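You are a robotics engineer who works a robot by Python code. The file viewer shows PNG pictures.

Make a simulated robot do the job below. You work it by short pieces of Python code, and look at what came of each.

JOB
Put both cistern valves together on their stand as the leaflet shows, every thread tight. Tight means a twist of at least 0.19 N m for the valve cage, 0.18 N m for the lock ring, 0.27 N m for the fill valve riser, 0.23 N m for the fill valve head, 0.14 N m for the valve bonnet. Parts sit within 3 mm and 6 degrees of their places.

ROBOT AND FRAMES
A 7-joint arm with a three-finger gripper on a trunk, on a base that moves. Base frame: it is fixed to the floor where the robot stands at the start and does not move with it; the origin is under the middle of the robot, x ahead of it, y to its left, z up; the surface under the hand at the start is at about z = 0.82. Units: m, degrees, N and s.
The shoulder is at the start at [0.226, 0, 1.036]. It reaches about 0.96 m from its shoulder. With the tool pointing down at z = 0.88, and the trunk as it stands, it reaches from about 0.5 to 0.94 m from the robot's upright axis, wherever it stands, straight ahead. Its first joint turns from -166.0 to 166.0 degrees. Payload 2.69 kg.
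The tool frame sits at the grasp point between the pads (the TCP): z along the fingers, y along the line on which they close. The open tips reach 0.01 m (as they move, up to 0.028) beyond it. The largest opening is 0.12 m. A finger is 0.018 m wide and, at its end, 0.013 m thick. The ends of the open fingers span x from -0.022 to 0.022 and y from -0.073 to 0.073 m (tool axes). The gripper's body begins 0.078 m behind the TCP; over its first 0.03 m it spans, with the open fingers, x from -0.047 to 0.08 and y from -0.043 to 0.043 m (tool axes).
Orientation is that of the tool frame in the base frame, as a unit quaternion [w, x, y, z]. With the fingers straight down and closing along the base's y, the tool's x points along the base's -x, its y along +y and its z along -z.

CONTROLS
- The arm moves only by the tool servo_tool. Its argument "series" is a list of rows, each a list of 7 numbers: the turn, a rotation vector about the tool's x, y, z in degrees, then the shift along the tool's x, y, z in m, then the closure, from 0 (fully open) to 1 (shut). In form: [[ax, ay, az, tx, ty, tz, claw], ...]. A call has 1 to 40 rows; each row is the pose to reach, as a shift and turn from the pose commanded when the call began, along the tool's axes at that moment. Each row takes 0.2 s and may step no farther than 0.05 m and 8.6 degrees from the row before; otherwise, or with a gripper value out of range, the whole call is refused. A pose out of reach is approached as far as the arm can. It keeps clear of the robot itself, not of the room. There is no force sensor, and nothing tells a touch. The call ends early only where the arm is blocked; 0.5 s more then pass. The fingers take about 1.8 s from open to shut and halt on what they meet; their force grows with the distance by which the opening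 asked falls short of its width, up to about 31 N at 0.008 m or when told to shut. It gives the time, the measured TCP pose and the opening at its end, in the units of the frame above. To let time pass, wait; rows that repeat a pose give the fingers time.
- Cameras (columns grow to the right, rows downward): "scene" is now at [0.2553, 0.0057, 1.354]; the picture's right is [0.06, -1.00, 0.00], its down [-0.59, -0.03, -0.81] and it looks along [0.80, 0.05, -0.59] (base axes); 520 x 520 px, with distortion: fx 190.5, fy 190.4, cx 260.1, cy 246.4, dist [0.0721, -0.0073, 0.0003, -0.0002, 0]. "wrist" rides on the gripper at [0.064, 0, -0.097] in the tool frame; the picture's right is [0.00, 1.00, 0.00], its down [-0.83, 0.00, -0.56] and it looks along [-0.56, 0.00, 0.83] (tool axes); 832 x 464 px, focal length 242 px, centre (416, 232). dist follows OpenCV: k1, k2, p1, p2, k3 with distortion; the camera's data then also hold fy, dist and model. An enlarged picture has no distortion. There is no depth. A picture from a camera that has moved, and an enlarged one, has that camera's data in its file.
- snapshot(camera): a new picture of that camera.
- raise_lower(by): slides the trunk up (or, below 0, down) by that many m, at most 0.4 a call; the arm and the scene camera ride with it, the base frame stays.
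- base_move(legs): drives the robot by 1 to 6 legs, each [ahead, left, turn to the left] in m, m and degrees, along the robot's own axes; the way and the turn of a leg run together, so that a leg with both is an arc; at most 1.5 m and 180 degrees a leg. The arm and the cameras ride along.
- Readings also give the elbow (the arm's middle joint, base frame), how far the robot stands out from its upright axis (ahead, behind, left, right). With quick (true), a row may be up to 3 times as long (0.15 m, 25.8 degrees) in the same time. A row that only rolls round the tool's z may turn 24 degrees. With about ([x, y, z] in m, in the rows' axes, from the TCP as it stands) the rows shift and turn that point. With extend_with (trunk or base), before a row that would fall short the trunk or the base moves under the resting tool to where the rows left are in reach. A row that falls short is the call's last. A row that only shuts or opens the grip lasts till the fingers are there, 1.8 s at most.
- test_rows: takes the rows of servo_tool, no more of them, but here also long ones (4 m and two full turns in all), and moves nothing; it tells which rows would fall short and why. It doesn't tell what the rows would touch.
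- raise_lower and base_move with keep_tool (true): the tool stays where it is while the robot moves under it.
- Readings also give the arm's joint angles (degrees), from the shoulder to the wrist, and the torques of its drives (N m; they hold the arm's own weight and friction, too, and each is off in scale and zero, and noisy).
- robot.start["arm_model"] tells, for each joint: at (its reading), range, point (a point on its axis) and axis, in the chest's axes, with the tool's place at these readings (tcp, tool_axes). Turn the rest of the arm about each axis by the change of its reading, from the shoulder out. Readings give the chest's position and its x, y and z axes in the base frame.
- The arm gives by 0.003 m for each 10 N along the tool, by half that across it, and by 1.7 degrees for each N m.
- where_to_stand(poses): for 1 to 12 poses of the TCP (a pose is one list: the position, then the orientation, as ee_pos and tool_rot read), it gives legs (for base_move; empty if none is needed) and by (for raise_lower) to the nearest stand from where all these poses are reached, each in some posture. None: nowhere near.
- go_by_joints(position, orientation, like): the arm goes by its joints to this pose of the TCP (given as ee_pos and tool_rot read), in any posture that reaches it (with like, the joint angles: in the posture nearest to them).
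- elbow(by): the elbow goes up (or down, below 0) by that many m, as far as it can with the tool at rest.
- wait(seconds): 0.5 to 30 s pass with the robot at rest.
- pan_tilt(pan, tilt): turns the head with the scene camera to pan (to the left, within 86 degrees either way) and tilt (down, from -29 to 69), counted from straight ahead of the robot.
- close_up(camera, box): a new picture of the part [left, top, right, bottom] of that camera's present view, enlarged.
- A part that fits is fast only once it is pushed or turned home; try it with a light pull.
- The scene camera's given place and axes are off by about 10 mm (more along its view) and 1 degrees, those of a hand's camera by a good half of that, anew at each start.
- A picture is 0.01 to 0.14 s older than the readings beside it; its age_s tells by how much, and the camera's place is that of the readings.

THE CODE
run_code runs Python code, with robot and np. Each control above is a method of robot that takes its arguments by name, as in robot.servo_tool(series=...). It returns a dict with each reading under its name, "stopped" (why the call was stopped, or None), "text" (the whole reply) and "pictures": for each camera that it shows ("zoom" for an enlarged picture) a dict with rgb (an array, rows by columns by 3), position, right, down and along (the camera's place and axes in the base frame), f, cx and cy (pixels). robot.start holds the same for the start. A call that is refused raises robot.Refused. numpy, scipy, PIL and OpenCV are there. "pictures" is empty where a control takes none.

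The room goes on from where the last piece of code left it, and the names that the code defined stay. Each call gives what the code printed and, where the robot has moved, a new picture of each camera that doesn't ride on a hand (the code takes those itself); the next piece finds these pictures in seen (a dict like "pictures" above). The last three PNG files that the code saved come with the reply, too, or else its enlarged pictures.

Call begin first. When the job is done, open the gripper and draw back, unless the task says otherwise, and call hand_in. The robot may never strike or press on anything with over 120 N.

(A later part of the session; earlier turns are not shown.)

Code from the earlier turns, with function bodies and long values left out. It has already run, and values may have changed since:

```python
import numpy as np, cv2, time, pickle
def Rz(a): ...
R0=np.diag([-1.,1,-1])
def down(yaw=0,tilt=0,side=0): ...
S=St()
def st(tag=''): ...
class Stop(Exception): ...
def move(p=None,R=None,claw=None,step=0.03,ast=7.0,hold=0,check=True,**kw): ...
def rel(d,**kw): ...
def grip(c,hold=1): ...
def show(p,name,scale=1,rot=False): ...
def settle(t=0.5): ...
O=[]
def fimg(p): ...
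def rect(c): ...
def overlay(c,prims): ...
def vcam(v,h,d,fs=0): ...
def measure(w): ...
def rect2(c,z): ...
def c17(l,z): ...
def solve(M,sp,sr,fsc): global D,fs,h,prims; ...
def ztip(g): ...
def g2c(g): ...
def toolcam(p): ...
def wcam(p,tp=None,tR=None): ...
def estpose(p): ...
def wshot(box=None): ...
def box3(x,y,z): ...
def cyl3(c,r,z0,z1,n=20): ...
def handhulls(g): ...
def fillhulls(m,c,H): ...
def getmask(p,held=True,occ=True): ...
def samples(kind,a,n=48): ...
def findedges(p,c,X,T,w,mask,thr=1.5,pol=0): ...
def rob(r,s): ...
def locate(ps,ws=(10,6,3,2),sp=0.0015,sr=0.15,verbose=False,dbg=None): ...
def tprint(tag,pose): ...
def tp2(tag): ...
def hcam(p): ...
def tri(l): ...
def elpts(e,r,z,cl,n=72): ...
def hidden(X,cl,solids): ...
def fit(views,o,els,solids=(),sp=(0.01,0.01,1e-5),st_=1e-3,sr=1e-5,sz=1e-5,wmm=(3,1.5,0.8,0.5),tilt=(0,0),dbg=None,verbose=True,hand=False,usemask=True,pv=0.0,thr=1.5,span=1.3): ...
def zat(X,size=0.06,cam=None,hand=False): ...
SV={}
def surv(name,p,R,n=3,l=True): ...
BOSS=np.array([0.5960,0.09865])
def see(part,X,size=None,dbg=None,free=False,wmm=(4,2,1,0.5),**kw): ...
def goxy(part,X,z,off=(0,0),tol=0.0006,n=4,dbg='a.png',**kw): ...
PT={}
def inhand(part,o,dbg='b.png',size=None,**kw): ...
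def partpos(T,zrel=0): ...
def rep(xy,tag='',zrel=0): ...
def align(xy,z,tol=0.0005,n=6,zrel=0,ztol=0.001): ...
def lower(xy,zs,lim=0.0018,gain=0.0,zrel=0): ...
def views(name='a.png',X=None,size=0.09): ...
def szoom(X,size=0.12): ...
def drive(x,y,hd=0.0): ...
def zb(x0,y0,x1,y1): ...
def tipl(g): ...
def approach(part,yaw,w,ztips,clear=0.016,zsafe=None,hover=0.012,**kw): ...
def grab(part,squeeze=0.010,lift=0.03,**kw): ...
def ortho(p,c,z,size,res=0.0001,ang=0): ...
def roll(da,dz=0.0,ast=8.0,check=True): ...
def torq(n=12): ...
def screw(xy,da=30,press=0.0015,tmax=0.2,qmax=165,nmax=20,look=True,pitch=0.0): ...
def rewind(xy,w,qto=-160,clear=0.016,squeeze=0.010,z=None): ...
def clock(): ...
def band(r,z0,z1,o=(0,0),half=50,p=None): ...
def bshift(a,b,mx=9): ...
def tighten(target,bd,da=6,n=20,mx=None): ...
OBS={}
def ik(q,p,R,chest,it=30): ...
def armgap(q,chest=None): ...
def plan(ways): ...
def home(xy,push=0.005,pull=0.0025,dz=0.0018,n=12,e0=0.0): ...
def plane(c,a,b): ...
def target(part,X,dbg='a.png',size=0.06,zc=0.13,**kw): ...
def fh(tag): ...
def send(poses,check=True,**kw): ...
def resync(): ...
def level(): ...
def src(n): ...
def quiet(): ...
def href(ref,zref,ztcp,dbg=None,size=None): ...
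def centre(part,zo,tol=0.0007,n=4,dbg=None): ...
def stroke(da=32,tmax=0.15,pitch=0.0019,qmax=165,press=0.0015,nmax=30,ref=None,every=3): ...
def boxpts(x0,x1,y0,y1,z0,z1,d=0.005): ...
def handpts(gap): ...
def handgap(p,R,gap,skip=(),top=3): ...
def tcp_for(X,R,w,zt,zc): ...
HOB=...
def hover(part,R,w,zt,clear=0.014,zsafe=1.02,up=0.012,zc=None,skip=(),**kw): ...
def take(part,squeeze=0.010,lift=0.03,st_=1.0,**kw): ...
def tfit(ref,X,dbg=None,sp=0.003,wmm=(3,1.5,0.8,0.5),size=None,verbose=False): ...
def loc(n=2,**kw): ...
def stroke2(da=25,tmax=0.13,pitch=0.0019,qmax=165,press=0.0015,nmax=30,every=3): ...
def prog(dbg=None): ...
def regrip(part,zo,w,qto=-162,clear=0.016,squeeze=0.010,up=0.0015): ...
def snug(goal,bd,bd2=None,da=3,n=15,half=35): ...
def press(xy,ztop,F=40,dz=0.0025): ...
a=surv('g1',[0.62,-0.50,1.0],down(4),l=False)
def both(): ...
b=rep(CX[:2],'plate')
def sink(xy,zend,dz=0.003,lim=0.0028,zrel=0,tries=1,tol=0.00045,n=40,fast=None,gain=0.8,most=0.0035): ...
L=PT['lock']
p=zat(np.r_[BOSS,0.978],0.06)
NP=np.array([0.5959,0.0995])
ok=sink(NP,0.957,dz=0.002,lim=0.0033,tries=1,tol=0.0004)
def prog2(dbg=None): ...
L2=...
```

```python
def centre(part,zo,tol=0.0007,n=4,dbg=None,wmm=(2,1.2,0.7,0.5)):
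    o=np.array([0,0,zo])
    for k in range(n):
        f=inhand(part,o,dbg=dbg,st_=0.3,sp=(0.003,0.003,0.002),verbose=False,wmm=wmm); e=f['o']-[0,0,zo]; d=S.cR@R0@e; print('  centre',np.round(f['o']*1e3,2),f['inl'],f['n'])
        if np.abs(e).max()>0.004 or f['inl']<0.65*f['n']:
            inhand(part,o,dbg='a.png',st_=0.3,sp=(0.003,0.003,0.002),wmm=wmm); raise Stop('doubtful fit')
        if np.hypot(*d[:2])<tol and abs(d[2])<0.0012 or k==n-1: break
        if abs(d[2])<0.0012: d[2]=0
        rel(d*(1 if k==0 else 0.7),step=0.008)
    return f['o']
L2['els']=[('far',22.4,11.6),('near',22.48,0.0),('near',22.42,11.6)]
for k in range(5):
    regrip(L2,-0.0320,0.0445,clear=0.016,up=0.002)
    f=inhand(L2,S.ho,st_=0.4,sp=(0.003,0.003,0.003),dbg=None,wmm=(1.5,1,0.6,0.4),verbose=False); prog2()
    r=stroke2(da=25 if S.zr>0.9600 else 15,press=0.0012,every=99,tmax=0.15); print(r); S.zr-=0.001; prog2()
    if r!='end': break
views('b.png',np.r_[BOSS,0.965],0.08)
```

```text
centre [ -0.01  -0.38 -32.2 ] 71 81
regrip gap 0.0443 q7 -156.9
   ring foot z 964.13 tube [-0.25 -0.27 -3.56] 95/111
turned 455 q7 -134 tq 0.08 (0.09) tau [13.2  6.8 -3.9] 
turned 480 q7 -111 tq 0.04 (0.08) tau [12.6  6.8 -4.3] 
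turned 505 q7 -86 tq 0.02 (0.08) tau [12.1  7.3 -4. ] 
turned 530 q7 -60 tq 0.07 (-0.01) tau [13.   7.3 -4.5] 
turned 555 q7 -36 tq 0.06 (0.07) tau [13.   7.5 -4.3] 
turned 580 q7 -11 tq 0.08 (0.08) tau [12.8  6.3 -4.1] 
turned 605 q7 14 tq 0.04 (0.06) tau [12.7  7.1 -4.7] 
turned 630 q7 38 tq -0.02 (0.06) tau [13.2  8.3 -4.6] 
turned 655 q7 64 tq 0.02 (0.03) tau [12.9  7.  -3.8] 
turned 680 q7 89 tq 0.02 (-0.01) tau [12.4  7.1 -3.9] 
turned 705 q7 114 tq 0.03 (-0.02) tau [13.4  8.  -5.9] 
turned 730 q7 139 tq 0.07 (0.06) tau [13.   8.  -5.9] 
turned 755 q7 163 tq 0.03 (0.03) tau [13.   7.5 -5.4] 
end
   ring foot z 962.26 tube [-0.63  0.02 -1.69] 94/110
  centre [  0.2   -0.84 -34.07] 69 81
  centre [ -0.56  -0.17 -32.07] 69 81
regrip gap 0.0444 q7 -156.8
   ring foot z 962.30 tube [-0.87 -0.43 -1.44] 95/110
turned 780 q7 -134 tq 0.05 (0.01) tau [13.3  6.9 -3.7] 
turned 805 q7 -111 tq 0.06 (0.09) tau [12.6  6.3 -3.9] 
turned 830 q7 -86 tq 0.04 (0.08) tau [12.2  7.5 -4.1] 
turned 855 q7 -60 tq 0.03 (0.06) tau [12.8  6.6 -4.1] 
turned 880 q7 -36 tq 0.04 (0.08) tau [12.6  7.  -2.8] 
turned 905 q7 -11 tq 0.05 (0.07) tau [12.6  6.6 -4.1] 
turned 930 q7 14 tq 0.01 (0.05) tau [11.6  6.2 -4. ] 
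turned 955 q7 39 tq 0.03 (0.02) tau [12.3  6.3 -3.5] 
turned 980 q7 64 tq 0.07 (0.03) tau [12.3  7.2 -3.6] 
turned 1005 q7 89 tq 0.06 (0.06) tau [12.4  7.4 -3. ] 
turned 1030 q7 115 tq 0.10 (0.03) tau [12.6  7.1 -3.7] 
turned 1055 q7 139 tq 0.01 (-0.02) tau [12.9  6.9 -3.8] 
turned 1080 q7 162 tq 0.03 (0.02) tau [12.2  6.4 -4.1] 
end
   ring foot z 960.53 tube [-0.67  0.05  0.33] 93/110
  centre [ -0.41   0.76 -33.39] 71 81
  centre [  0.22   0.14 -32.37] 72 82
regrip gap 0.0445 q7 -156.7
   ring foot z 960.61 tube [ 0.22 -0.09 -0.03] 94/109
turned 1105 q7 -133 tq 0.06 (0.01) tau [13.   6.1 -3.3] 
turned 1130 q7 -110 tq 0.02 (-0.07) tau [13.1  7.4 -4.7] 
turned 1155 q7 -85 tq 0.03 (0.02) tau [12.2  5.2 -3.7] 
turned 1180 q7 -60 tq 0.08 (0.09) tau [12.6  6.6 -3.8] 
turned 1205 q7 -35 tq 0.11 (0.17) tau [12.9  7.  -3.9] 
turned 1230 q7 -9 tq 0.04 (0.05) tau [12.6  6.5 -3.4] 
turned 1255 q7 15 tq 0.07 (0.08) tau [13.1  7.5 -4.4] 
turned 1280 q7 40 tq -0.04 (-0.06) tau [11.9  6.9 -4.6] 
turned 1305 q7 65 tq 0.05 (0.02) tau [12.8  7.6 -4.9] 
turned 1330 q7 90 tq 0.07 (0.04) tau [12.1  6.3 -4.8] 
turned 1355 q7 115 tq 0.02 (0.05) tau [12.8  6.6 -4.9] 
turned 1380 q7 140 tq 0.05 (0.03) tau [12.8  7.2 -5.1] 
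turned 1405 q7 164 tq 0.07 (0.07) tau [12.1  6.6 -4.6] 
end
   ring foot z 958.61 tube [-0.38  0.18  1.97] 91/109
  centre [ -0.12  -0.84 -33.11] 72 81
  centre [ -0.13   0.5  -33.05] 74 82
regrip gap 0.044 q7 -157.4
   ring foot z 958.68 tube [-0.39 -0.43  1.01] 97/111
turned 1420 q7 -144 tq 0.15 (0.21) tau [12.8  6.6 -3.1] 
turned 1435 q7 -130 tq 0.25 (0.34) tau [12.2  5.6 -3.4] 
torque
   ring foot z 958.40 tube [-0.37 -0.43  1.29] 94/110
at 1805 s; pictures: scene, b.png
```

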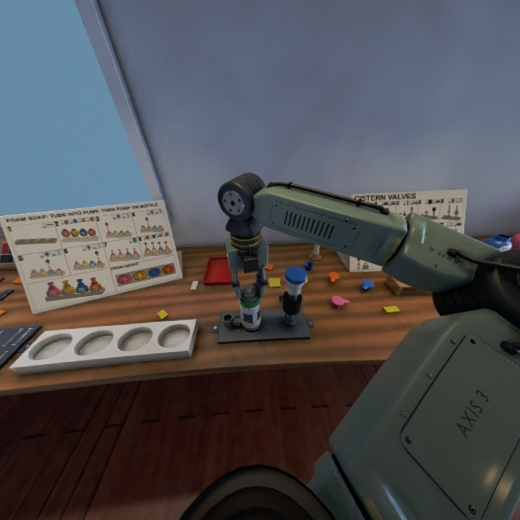

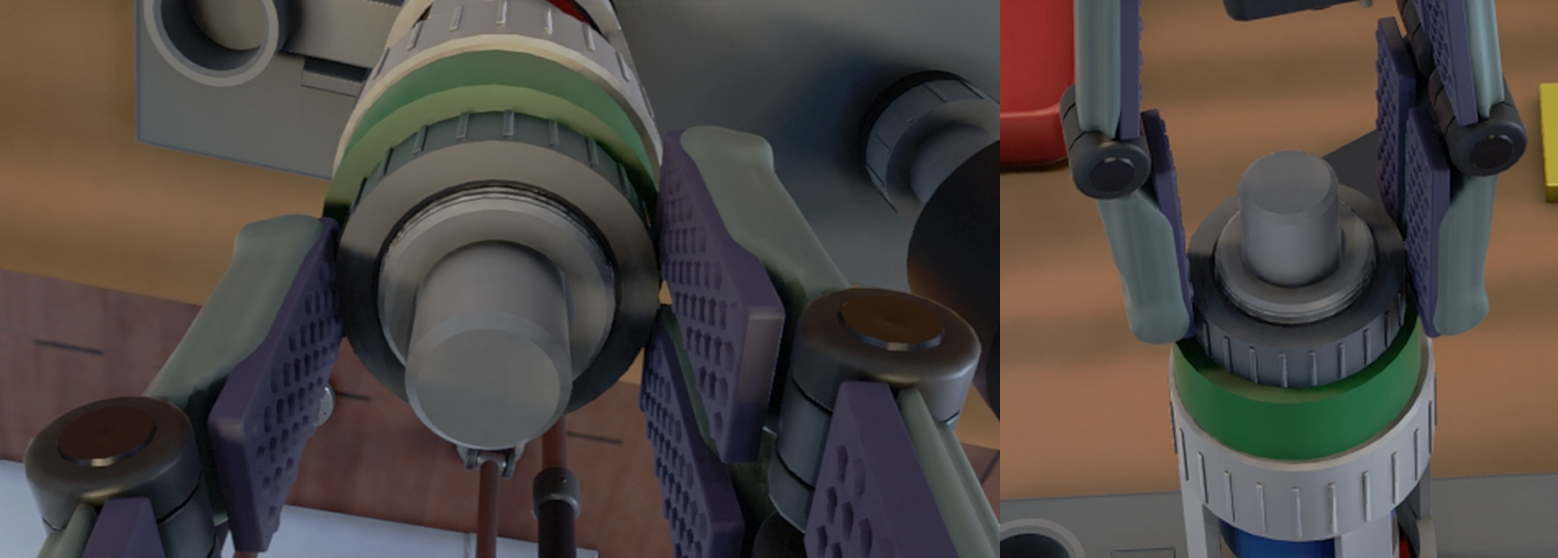

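```python
zo=S.ho[2]; t=torq(8); print('now %.3f'%(t[0][6]-S.t0))
print(snug(0.29,(0.0228,zo+0.002,zo+0.009),(0.0283,zo-0.036,zo-0.028),da=2.5,half=30)); prog2(); quiet()
```

```text
now 0.186
turned 1438 q7 -127.7 [0.21 0.31 0.29 0.22 0.26 0.2 ] mean 0.248 slip 0.00 (1.00) below moved 2.25 (0.98)
turned 1441 q7 -125.5 [0.25 0.27 0.28 0.31 0.25 0.2 ] mean 0.260 slip 0.00 (0.99) below moved 2.50 (0.98)
turned 1443 q7 -122.9 [0.39 0.36 0.27 0.33 0.24 0.22] mean 0.302 slip 0.00 (0.99) below moved 2.75 (1.00)
True
   ring foot z 958.31 tube [-0.4  -0.42  1.38] 94/110
at 1813 s; pictures: scene, x.png
```

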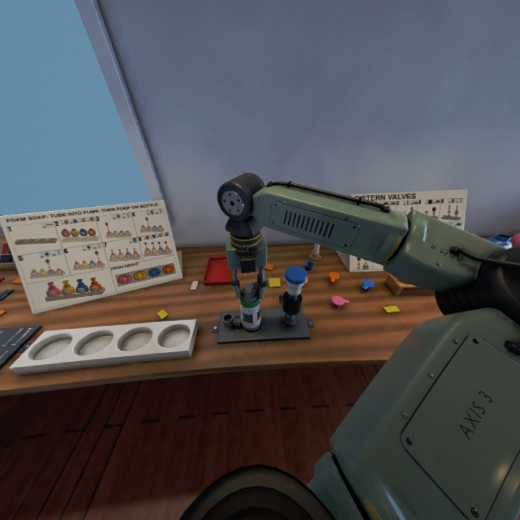

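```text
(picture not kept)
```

```python
move(R=Rz(0.5)@S.cR)
T0=loc()[0].copy(); s0=szoom(np.r_[BOSS,0.86],0.1); z0=S.cp[2]
for k in range(8):
    rel([0,0,0.001],step=0.002); t=torq(6)[0]; T=loc(); print('cmd +%.0f rose %.2f'%((S.cp[2]-z0)*1e3,(T[0][2]-T0[2])*1e3),'tau',np.round(t[1:4],2))
    if T[0][2]-T0[2]>0.0012 or t[2]>10.6: break
s1=szoom(np.r_[BOSS,0.86],0.1)
move([S.cp[0],S.cp[1],z0+0.001],step=0.002)
show((255*(np.hstack([s0['rgb'],s1['rgb']])/255.)**0.7),'a.png',1.3)
```

```text
cmd +1 rose -0.06 tau [12.72  7.24 -4.03]
cmd +2 rose -0.04 tau [13.19  7.95 -4.57]
cmd +3 rose 0.03 tau [13.75  8.91 -5.16]
cmd +4 rose 0.05 tau [14.2  10.02 -5.7 ]
cmd +5 rose 0.05 tau [15.06 11.75 -7.24]
at 1825 s; pictures: scene, a.png
```

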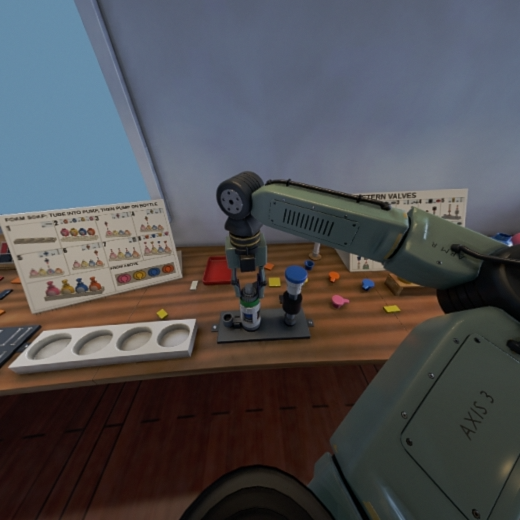

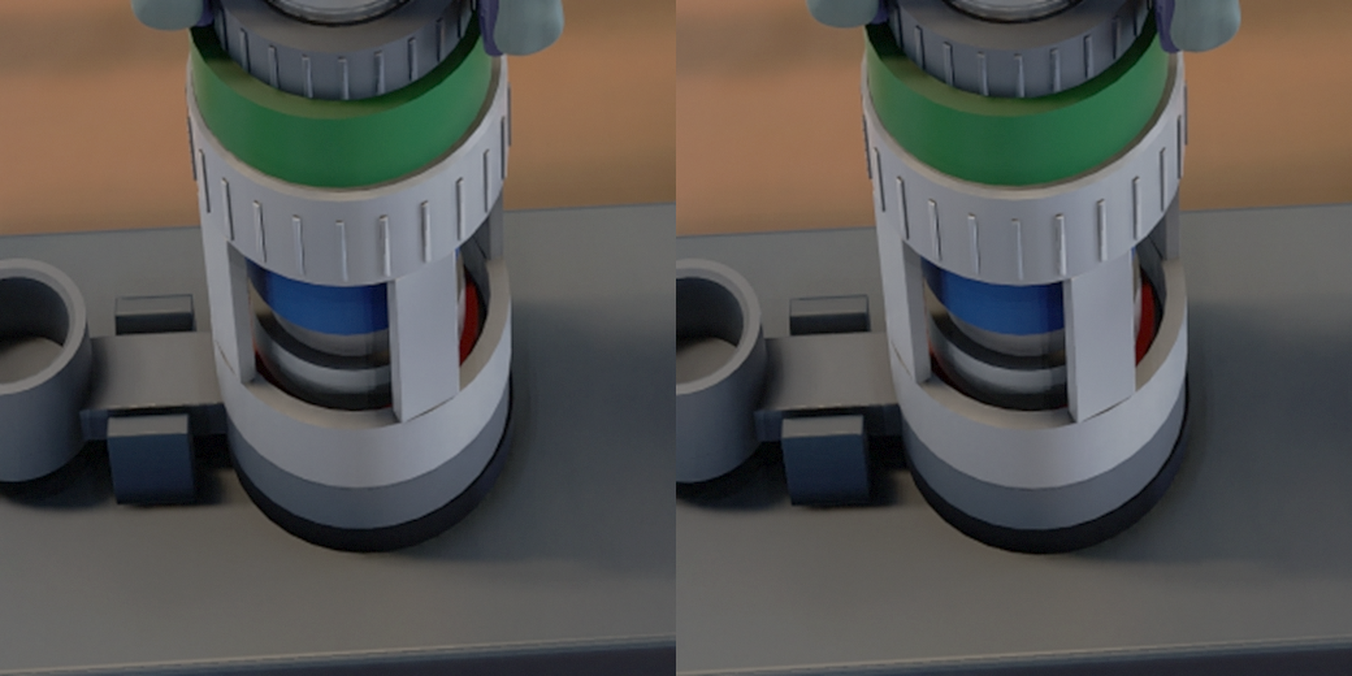

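```python
grip(g2c(0.062)); S.held=[]; move([S.cp[0],S.cp[1],1.095],step=0.015); move(R=down(4)); settle(); resync()
S.occ.append(cyl3(BOSS,0.0232,0.958,0.97)); HOB['lock']=(BOSS,0.023,0.97)
move([0.64,0.0,1.095]); drive(0.125,-0.15,0)
O=PT['oft']
plan([([0.84,-0.16,1.03],down(4)),([0.931,-0.164,1.01],down(4)),([0.931,-0.164,0.958],down(4)),([0.931,-0.164,1.07],down(4))]); print(handgap(np.array([0.931,-0.164,0.958]),down(4),0.04,skip=('oft',)))
a=surv('o1',[0.83,-0.16,0.96],down(4),l=False); pa=estpose(zat(np.r_[O['o'][:2],0.845],0.07))
b=surv('o2',[0.86,-0.10,0.99],down(-25),l=False); pb=estpose(zat(np.r_[O['o'][:2],0.845],0.07))
f=fit([a,b,SV['k1'],SV['k2']],O['o'],[('far',11.05,136.25),('all',8.1,137.2),('cyl',11.1,45,130),('far',14.0,32.25),('near',14.1,27.55),('near',14.1,32.25),('near',11,7)],solids=[(10.9,7,136)],sr=0.0005,sz=0.002,pv=0.0007,dbg='a.png',wmm=(2,1.5,1,0.5))
show(np.vstack([pa['rgb'],pb['rgb']]),'b.png')
```

```text
FELL SHORT? ['out of reach, approached as far as the arm can: row 9 (row 9: joint 6, 7 at its end (1 is at the shoulder); short by 0.002 m and 7.0 degrees)']
 t=1830 p [0.5942 0.0997 1.0963] yaw -117.9 err mm [-1.7 -0.3  1.3] deg [   0.41    0.15 -121.9 ] gap 0.0626 q [  52.6  106.2  -54.3  109.6  119.9 -115.5 -172.4] stop None
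Traceback (most recent call last):
  File "code180", line 1, in <module>
    grip(g2c(0.062)); S.held=[]; move([S.cp[0],S.cp[1],1.095],step=0.015); move(R=down(4)); settle(); resync()
                                                                           ~~~~^^^^^^^^^^^
Stop: short
at 1830 s; pictures: scene
```

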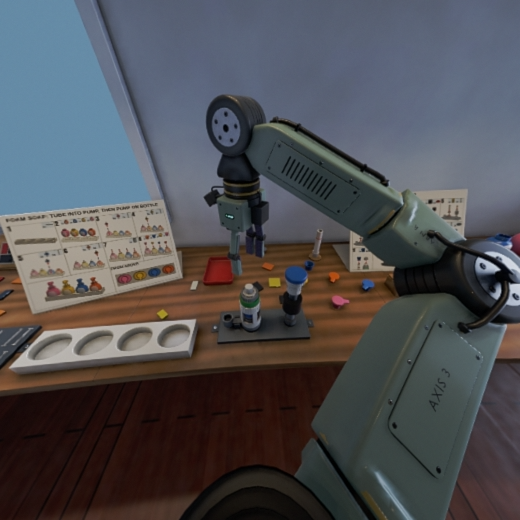

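```python
resync(); roll(-120); st(); roll(-118); move([0.60,0.098,1.09],down(4)); settle(); resync(); st()
S.occ.append(cyl3(BOSS,0.0232,0.958,0.97)); HOB['lock']=(BOSS,0.023,0.97)
move([0.64,0.0,1.095]); drive(0.125,-0.15,0)
O=PT['oft']
plan([([0.84,-0.16,1.03],down(4)),([0.931,-0.164,1.01],down(4)),([0.931,-0.164,0.958],down(4)),([0.931,-0.164,1.07],down(4))]); print(handgap(np.array([0.931,-0.164,0.958]),down(4),0.04,skip=('oft',)))
a=surv('o1',[0.83,-0.16,0.96],down(4),l=False); pa=zat(np.r_[O['o'][:2],0.845],0.07)
b=surv('o2',[0.86,-0.10,0.99],down(-25),l=False); pb=zat(np.r_[O['o'][:2],0.845],0.07)
f=fit([a,b,SV['k1'],SV['k2']],O['o'],[('far',11.05,136.25),('all',8.1,137.2),('cyl',11.1,45,130),('far',14.0,32.25),('near',14.1,27.55),('near',14.1,32.25),('near',11,7)],solids=[(10.9,7,136)],sr=0.0005,sz=0.002,pv=0.0007,dbg='a.png',wmm=(2,1.5,1,0.5))
show(np.vstack([pa['rgb'],pb['rgb']]),'b.png')
```

```text
t=1834 p [0.5949 0.1018 1.0958] yaw 122.0 err mm [1.4 1.2 0.4] deg [-0.04  0.04 -0.23] gap 0.0626 q [  60.   118.2  -61.3  109.2  126.8 -104.6  -60.3] stop None
 t=1838 p [0.6004 0.099  1.0912] yaw 3.8 err mm [0.4 0.9 0.9] deg [-0.01 -0.14 -0.16] gap 0.0626 q [  59.9  117.1  -61.9  108.9  125.8 -104.3   57.4] stop None
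base [0.1283, -0.1449, 0.0] stop None tcp [ 0.7707 -0.2137  1.0958] yaw 3.2 [0.694, 0.306, 0.306, 0.356]
  at [ 0.84 -0.16  1.03] q [  53.  110.  -73.   95.  112. -104.   44.] err 0.000 gap (0.156, 'wrist', 'cleaf7')
  at [ 0.931 -0.164  1.01 ] q [  42.  108.  -81.   75.  106. -103.   33.] err 0.000 gap (0.092, 'wrist', 'cleaf7')
  at [ 0.931 -0.164  0.958] q [ 43. 104. -83.  80. 103. -99.  35.] err 0.000 gap (0.07, 'wrist', 'cleaf7')
  at [ 0.931 -0.164  1.07 ] q [  39.  113.  -78.   68.  108. -108.   30.] err 0.000 gap (0.134, 'wrist', 'cleaf7')
  worst (0.07, 'wrist', 'cleaf7')
[(0.0595, 'body', 'cleaf6'), (0.0597, 'body', 'cleaf5'), (0.0601, 'wrist', 'wall')]
[ 55.7 104.1 -77.5 103.5 106.8 -98.5  46.5] [0.5777, -0.4113, 1.1328]
[ 45.2 110.2 -80.6  94.3 111.1 -97.4  77.3] [0.6192, -0.3622, 1.1681]
fit o [ 931.44 -163.5   820.2 ] sd [0.59 0.41 0.  ] tilt [0. 0.] [0. 0.] inl 758/912 med 0.071
    [('far', 10.91, 136.74, 108, 121), ('all', 8.14, 137.26, 220, 229), ('cyl', 11.15, 45.0, 111, 118), ('far', 13.93, 32.71, 34, 63), ('near', 14.1, 27.75, 91, 123), ('near', 14.3, 32.13, 86, 128), ('near', 10.87, 7.64, 108, 130)]
at 1846 s; pictures: scene, a.png, b.png
```

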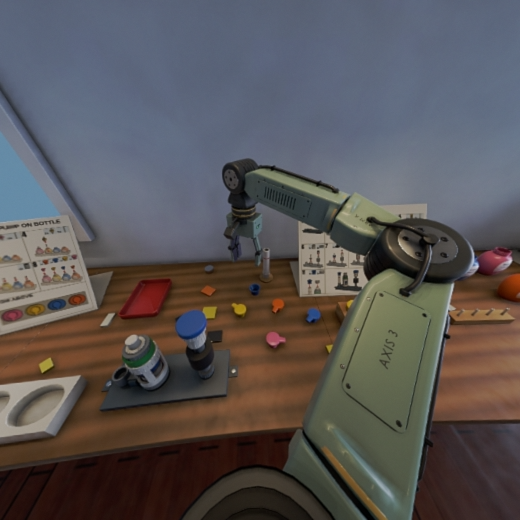

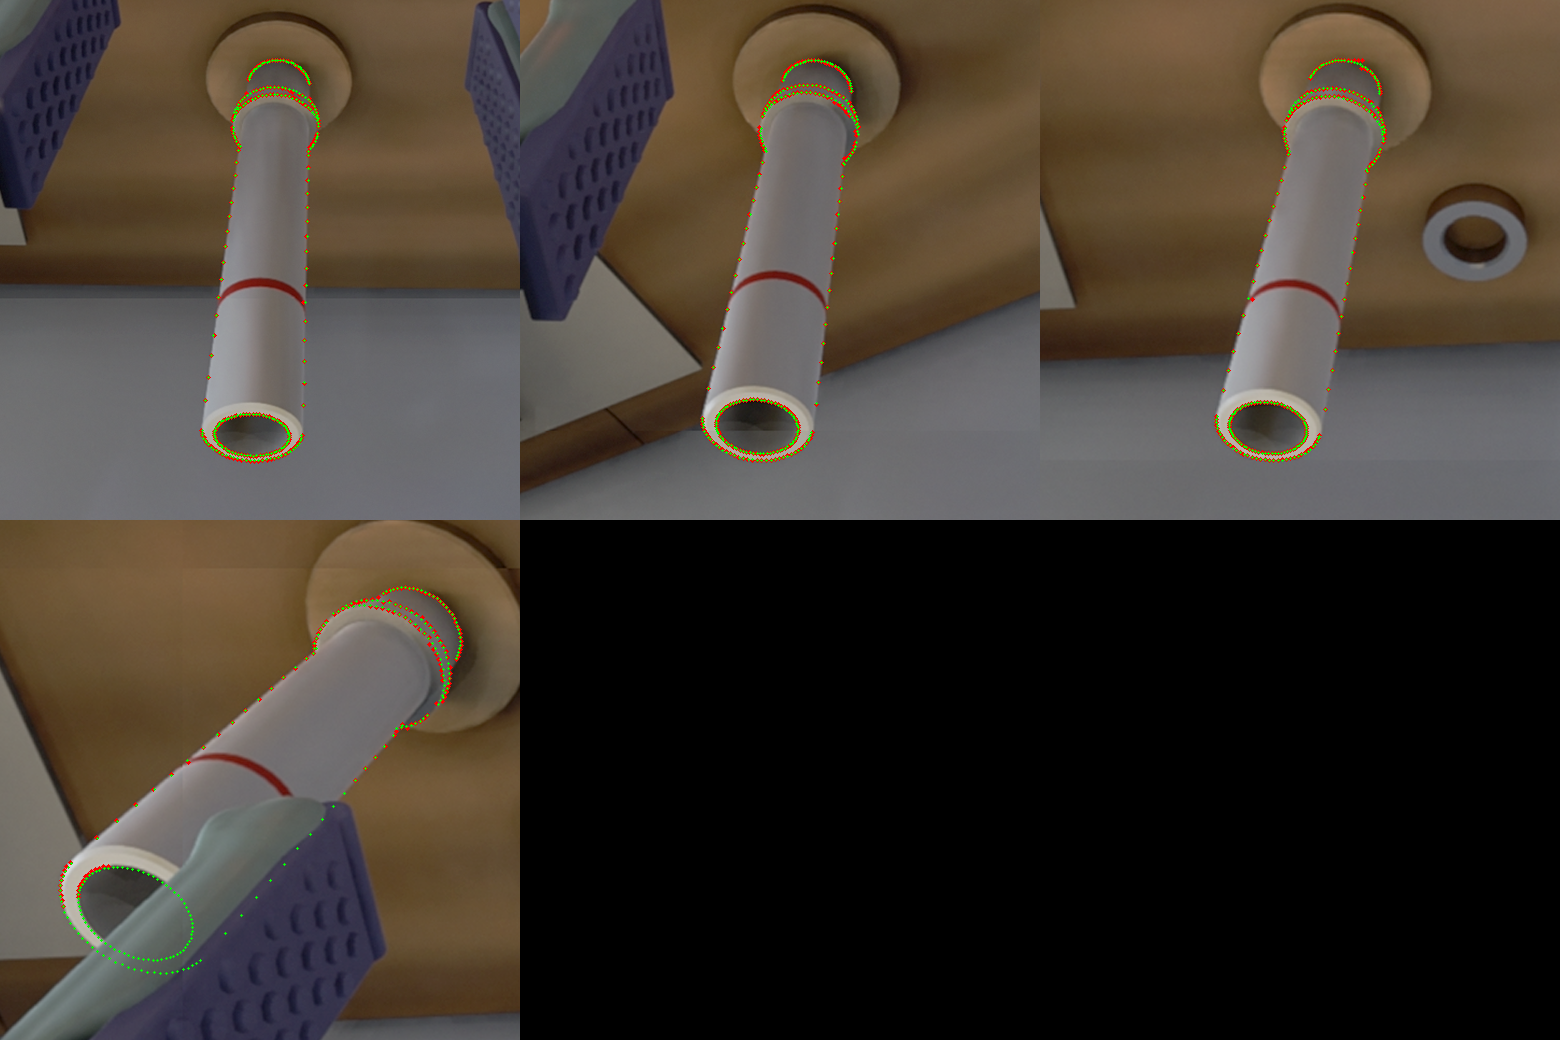

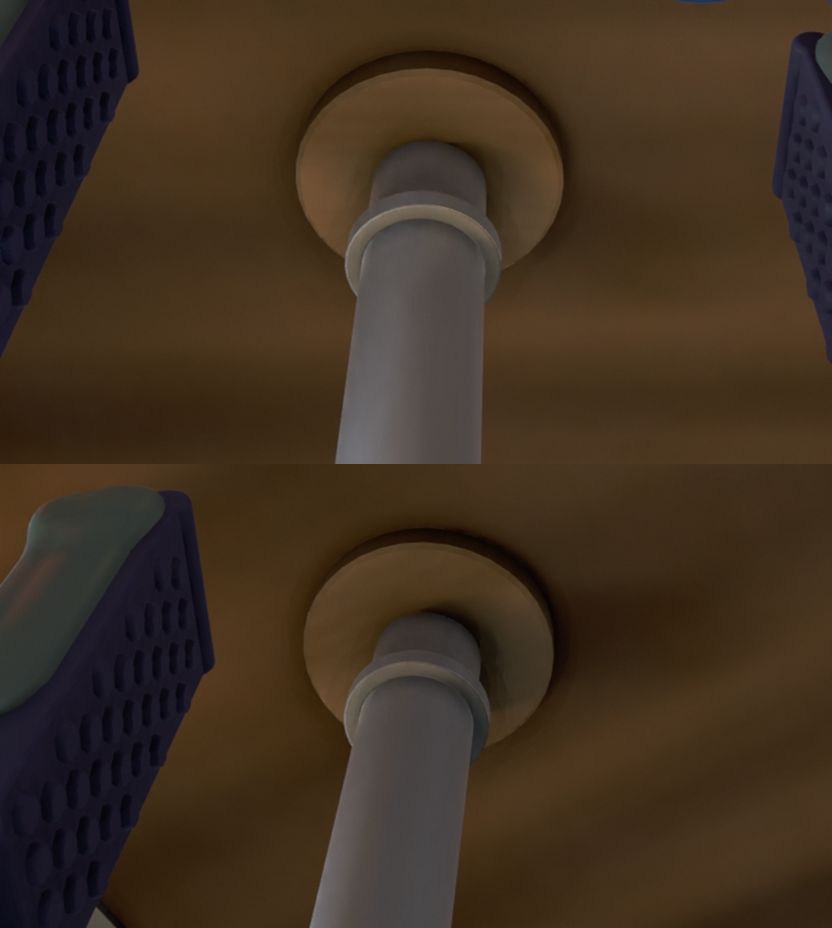

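```python
O.update(o=f['o'].copy(),els=[('far',10.95,136.6),('all',8.1,137.25),('cyl',11.05,45,105),('near',14.1,27.7),('near',14.1,32.2)],solids=[(10.9,7,136)])
move([0.88,-0.13,1.03],down(4),claw=g2c(0.04))
OBS.pop('oft'); HOB.pop('oft')
hover(O,down(4),0.0215,0.108,clear=0.018,zsafe=1.01,zc=0.122)
s0=szoom(np.r_[O['o'][:2],0.85],0.12)
f=take(O,lift=0.02,st_=1.0)
s1=szoom(np.r_[O['o'][:2],0.85],0.12)
show((255*(np.hstack([s0['rgb'],s1['rgb']])/255.)**0.7),'c.png',1.3)
```

```text
hand gap [(0.0596, 'wrist', 'wall'), (0.06, 'body', 'cleaf6'), (0.0602, 'body', 'cleaf5')]
  at [ 0.931 -0.163  1.01 ] q [  42.  107.  -80.   76.  105. -104.   33.] err 0.000 gap (0.092, 'wrist', 'cleaf7')
  at [ 0.931 -0.163  0.956] q [ 43. 103. -83.  80. 102. -99.  35.] err 0.000 gap (0.069, 'wrist', 'cleaf7')
  worst (0.069, 'wrist', 'cleaf7')
fit o [ 929.76 -163.04  820.2 ] sd [0.02 0.01 0.  ] tilt [0. 0.] [0. 0.] inl 178/197 med 0.043
    [('far', 10.98, 136.6, 39, 39), ('all', 8.2, 137.25, 72, 72), ('cyl', 11.05, 45.0, 31, 32), ('near', 13.71, 27.7, 13, 27), ('near', 14.18, 32.2, 23, 27)]
  offset mm [-2.61 -0.29  1.67]
fit o [ 930.47 -163.96  820.2 ] sd [0.02 0.01 0.  ] tilt [0. 0.] [0. 0.] inl 177/197 med 0.049
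    [('far', 11.02, 136.6, 39, 39), ('all', 8.2, 137.25, 71, 72), ('cyl', 11.09, 45.0, 30, 32), ('near', 13.61, 27.7, 11, 27), ('near', 14.17, 32.2, 26, 27)]
  offset mm [ 1.05 -0.51 -0.78]
q [  42.   106.4  -80.3   76.7  104.4 -102.9   33.9]
fit o [ 930.16 -163.41  820.2 ] sd [0.02 0.01 0.  ] tilt [0. 0.] [0. 0.] inl 161/198 med 0.062
    [('far', 10.96, 136.6, 34, 38), ('all', 8.19, 137.25, 63, 72), ('cyl', 11.07, 45.0, 28, 32), ('near', 13.82, 27.7, 15, 28), ('near', 14.11, 32.2, 21, 28)]
  offset mm [ 0.71  0.22 -1.85]
fit o [ 930.93 -163.31  820.2 ] sd [0.02 0.01 0.  ] tilt [0. 0.] [0. 0.] inl 166/198 med 0.060
    [('far', 10.99, 136.6, 34, 38), ('all', 8.22, 137.25, 64, 72), ('cyl', 11.11, 45.0, 29, 32), ('near', 13.87, 27.7, 15, 28), ('near', 14.28, 32.2, 24, 28)]
  offset mm [-0.49  0.38 -0.63]
expected in hand [   0.29    0.08 -136.68] [-0.14 -0.31]
gap 0.0208
 t=1854 p [ 0.9305 -0.1624  0.9787] yaw 4.1 err mm [1.  1.2 1.9] deg [0.22 0.24 0.13] gap 0.0208 q [  42.5  104.7  -81.2   78.4  103.2 -101.3   34.4] stop None
fit o [  -0.8     0.03 -136.82] sd [0.08 0.05 0.16] tilt [-0.22  0.07] [0.03 0.05] inl 79/145 med 0.154
    [('far', 10.95, 136.6, 15, 20), ('all', 8.1, 137.25, 26, 52), ('cyl', 11.05, 45.0, 20, 20), ('near', 14.1, 27.7, 5, 25), ('near', 14.1, 32.2, 13, 28)]
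at 1854 s; pictures: scene, a.png, b.png, c.png
```

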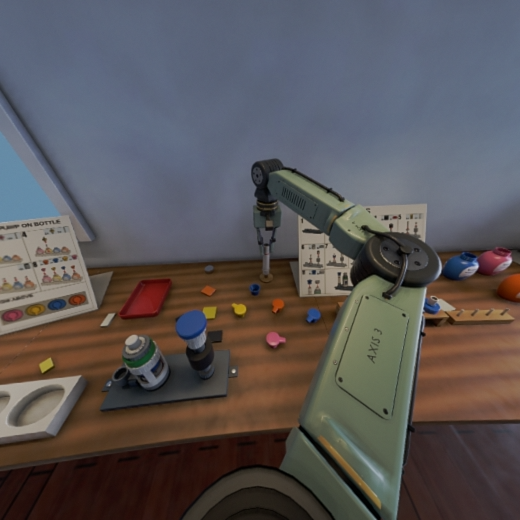

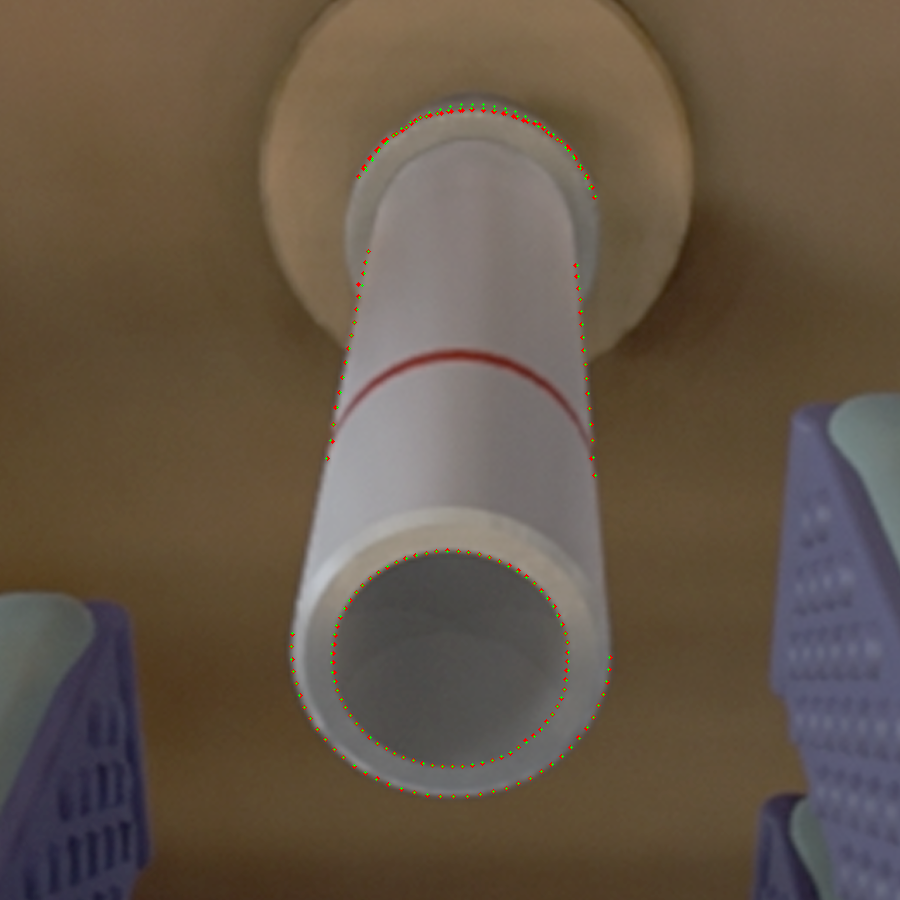

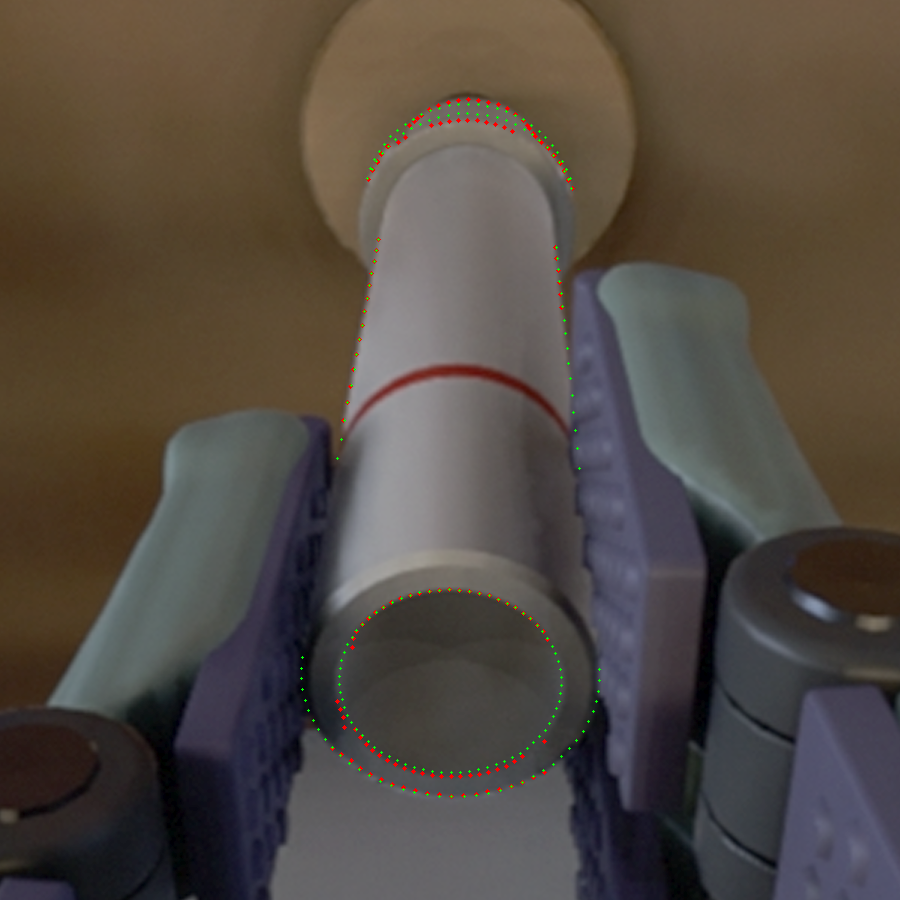

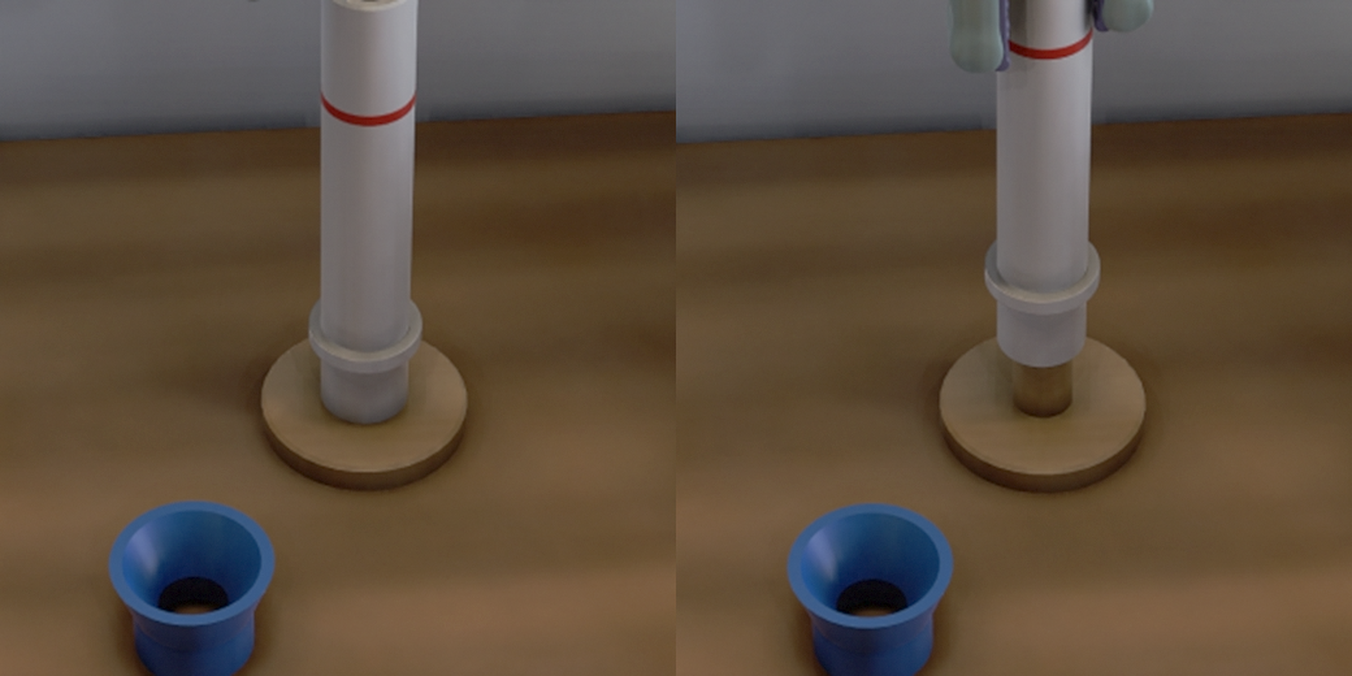

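```python
ims=[]
for k in range(4):
    rel([0,0,0.02],step=0.007); s=szoom(np.r_[O['o'][:2],0.875],0.14); ims.append(cv2.resize(s['rgb'],(400,400),interpolation=cv2.INTER_AREA))
st(); show((255*(np.hstack(ims)/255.)**0.7),'a.png')
```

```text
t=1858 p [ 0.9315 -0.1627  1.0583] yaw 4.1 err mm [2.  0.9 1.5] deg [0.22 0.24 0.13] gap 0.0208 q [  39.4  110.7  -77.5   69.7  106.3 -108.4   31.4] stop None
at 1858 s; pictures: scene, a.png
```

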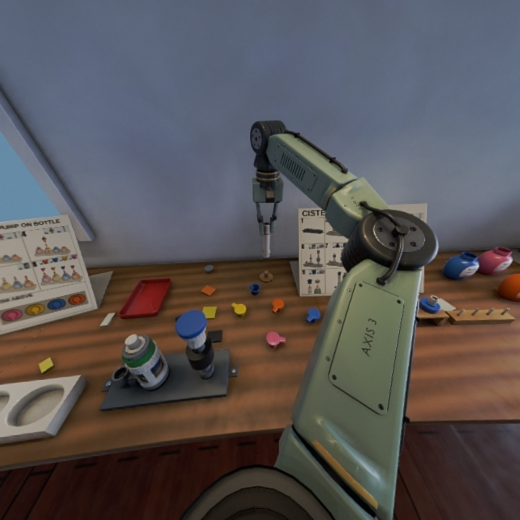

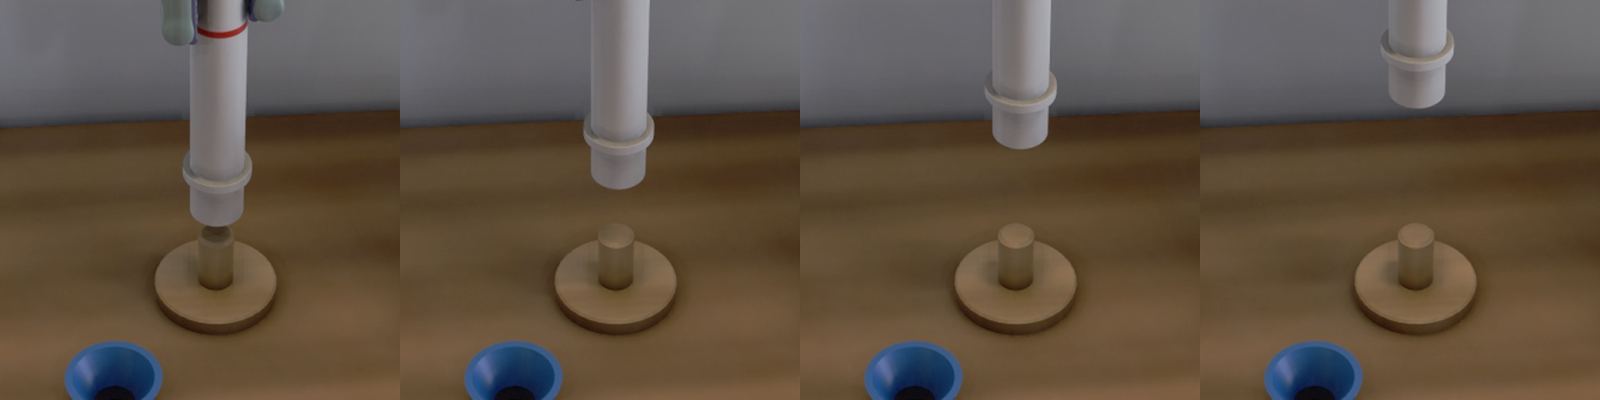

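```python
move([0.86,-0.13,1.07]); drive(0.0,0.10,0); st()
SOCK=BOSS+0.066*np.array([np.cos(np.radians(94.12)),np.sin(np.radians(94.12))]); print(SOCK)
move([0.70,0.18,1.06],down(4)); move([0.625,0.175,1.04]); settle(); resync()
O['els']=[('far',10.97,136.6),('all',8.17,137.25),('cyl',11.05,45,100),('near',14.1,32.2),('far',14.0,32.4),('near',11.05,32.4)]
f=inhand(O,[0,0,-0.1368],st_=0.7,sp=(0.002,0.002,0.0007),wmm=(1.2,0.8,0.5,0.4),size=0.11)
p=zat(S.ho+[0,0,0.025],0.04,hand=True)
f2=fit([p],S.ho,[('near',10.9,7.6),('near',14.1,27.7),('near',14.1,32.2),('far',14.0,32.4),('cyl',11.05,36,55)],O['solids'],sp=(0.002,0.002,0.0003),tilt=tuple(S.ht),st_=0.2,hand=True,wmm=(0.8,0.5,0.4,0.3),dbg='a.png',thr=0.8)
```

```text
base [0.0032, 0.0998, 0.2] stop None tcp [0.7372 0.118  1.0698] yaw 4.0 [0.784, 0.306, 0.306, 0.306]
 t=1862 p [0.7372 0.118  1.0698] yaw 4.0 err mm [0.3 1.2 0.7] deg [0. 0. 0.] gap 0.0208 q [  46.2  112.9  -73.1   86.4  113.  -107.    43.3] stop None
[0.5913 0.1645]
fit o [   0.35   -0.09 -136.03] sd [0.04 0.03 0.1 ] tilt [-0.29 -0.54] [0.02 0.03] inl 128/170 med 0.040
    [('far', 10.97, 136.6, 5, 20), ('all', 8.17, 137.25, 53, 57), ('cyl', 11.05, 45.0, 24, 24), ('near', 14.1, 32.2, 14, 28), ('far', 14.0, 32.4, 5, 13), ('near', 11.05, 32.4, 27, 28)]
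fit o [   0.12   -0.07 -136.26] sd [0.07 0.05 0.22] tilt [-0.25 -0.09] [0.07 0.08] inl 115/126 med 0.029
    [('near', 10.9, 7.6, 26, 26), ('near', 14.1, 27.7, 21, 25), ('near', 14.1, 32.2, 22, 28), ('far', 14.0, 32.4, 14, 15), ('cyl', 11.05, 36.0, 32, 32)]
at 1865 s; pictures: scene, b.png, a.png
```

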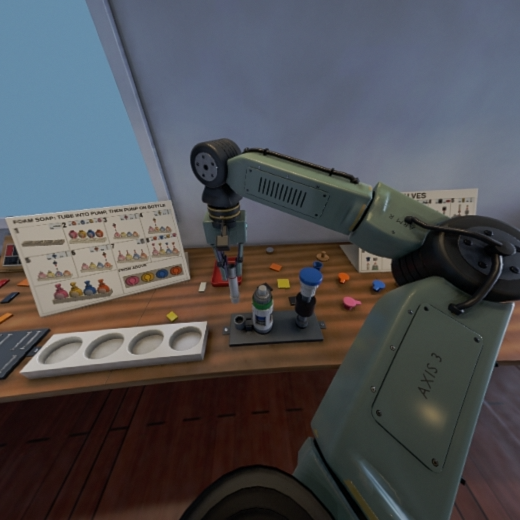

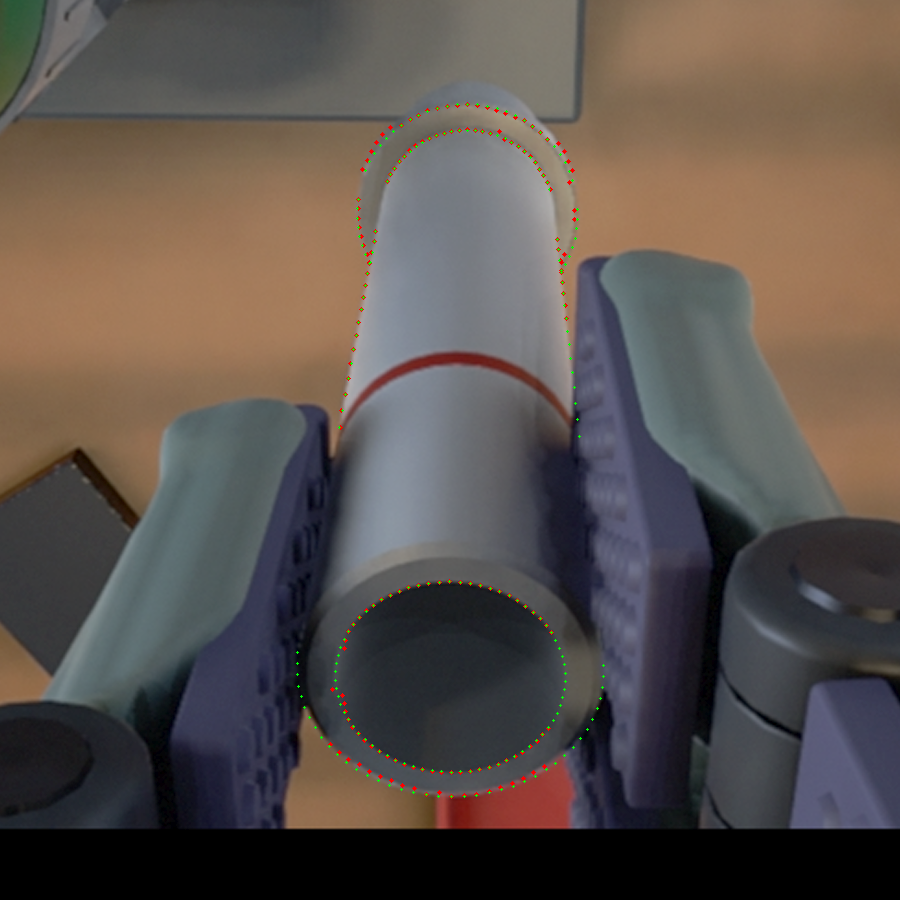

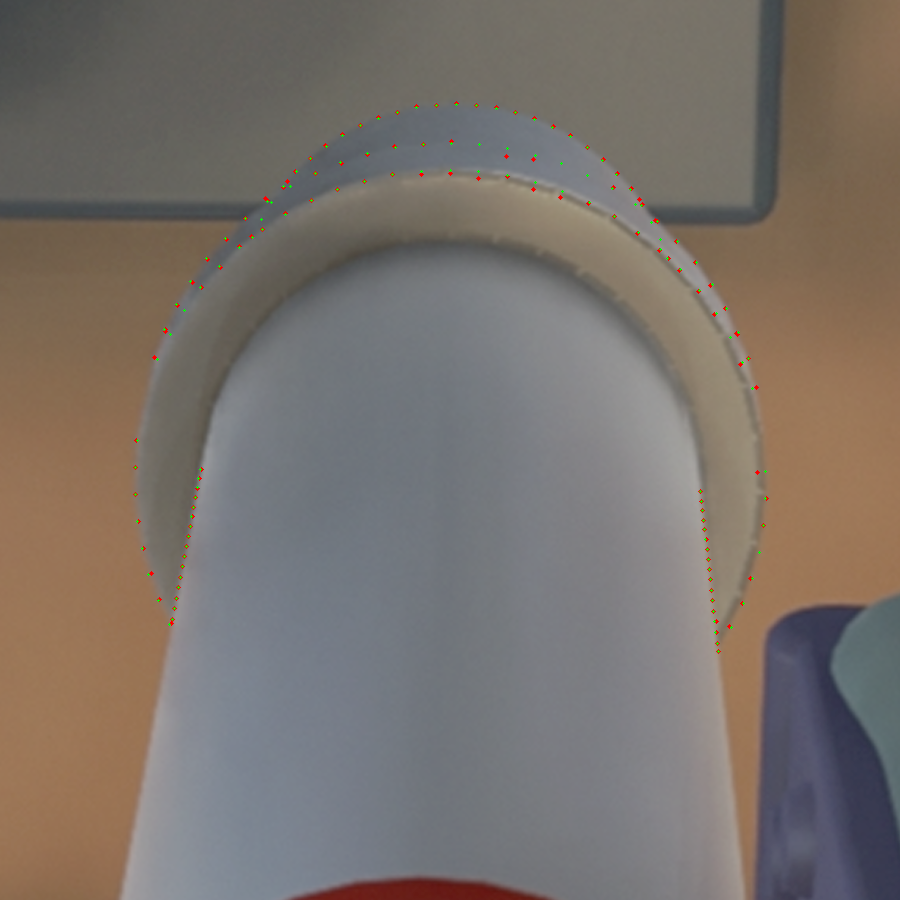

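```python
S.ho=np.array([0.0001,-0.00004,-0.1299]); S.ht=np.array([-0.27,-0.3]); S.ref=None
SK=PT['socket']; SK.setdefault('solids',())
rep(SOCK); f=target(SK,np.r_[SOCK,0.842],zc=0.02,size=0.05,dbg=None); o1=f['o'].copy()
move([SOCK[0]+0.012,SOCK[1]+0.001,1.025],step=0.01); rep(SOCK); f=target(SK,np.r_[SOCK,0.842],zc=0.02,size=0.05,dbg='a.png'); o2=f['o'].copy()
print(handgap(np.r_[SOCK,0.978],down(4),0.021),handgap(np.r_[SOCK,0.978],down(4),0.034)); plan([(np.r_[SOCK,0.975],down(4))])
SP=(o1[:2]+2*o2[:2])/3; print(SP)
align(SP,0.8765,tol=0.0004,n=6)
f=target(SK,np.r_[SP,0.842],zc=0.02,size=0.05,dbg='b.png')
```

```text
part off mm [30.5  12.33] z 912.28 lean [-0.11  0.11] | true-cmd [-0.8  0.7  1.8] tau [13.76  8.11 -4.82 -0.02] gap 0.0208 inl 105/142 [0.13 0.12 0.16]
fit o [590.42 165.55 844.17] sd [0.03 0.02 0.21] tilt [0. 0.] [0. 0.] inl 128/130 med 0.042
    [('far', 14.5, 27.6, 42, 42), ('all', 11.22, 26.4, 70, 72), ('near', 14.47, 0.0, 16, 16)]
 part off mm [12.96  1.6 ] z 896.51 lean [-0.2   0.13] | true-cmd [1.1 0.4 1.4] tau [13.5   8.19 -5.09 -0.04] gap 0.0208 inl 87/92 [0.18 0.12 0.16]
fit o [591.21 165.63 842.85] sd [0.05 0.02 0.3 ] tilt [0. 0.] [0. 0.] inl 88/88 med 0.042
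    [('far', 14.5, 27.6, 16, 16), ('all', 11.22, 26.4, 48, 48), ('near', 14.47, 0.0, 24, 24)]
[(0.0164, 'tip1', 'green'), (0.0167, 'knuckle1', 'lock'), (0.0171, 'tip1', 'cage')] [(0.0099, 'tip1', 'green'), (0.0121, 'tip1', 'cage'), (0.0131, 'tip1', 'lock')]
  at [0.591 0.164 0.975] q [ 57. 108. -70. 123. 116. -95.  67.] err 0.000 gap (0.105, 'wrist', 'flush')
  worst (0.105, 'wrist', 'flush')
[0.5909 0.1656]
align part off mm [13.28  0.47] z 896.51 lean [-0.2   0.13] | true-cmd [1.1 0.4 1.4] tau [13.5   8.19 -5.09 -0.04] gap 0.0208 inl 87/92 [0.18 0.12 0.16]
align part off mm [ 1.65 -0.26] z 875.84 lean [-0.18  0.16] | true-cmd [2.8 0.2 0.7] tau [11.99  7.53 -5.02 -0.13] gap 0.0208 inl 58/65 [0.21 0.11 0.14]
align part off mm [-0.33 -0.19] z 875.91 lean [-0.18  0.14] | true-cmd [ 2.5 -0.1  0.2] tau [12.38  8.23 -5.15  0.01] gap 0.0208 inl 61/65 [0.2  0.11 0.14]
fit o [591.58 165.67 841.99] sd [0.1  0.04 0.49] tilt [0. 0.] [0. 0.] inl 26/26 med 0.015
    [('far', 14.5, 27.6, 0, 0), ('all', 11.22, 26.4, 0, 0), ('near', 14.47, 0.0, 26, 26)]
at 1868 s; pictures: scene, a.png, b.png
```

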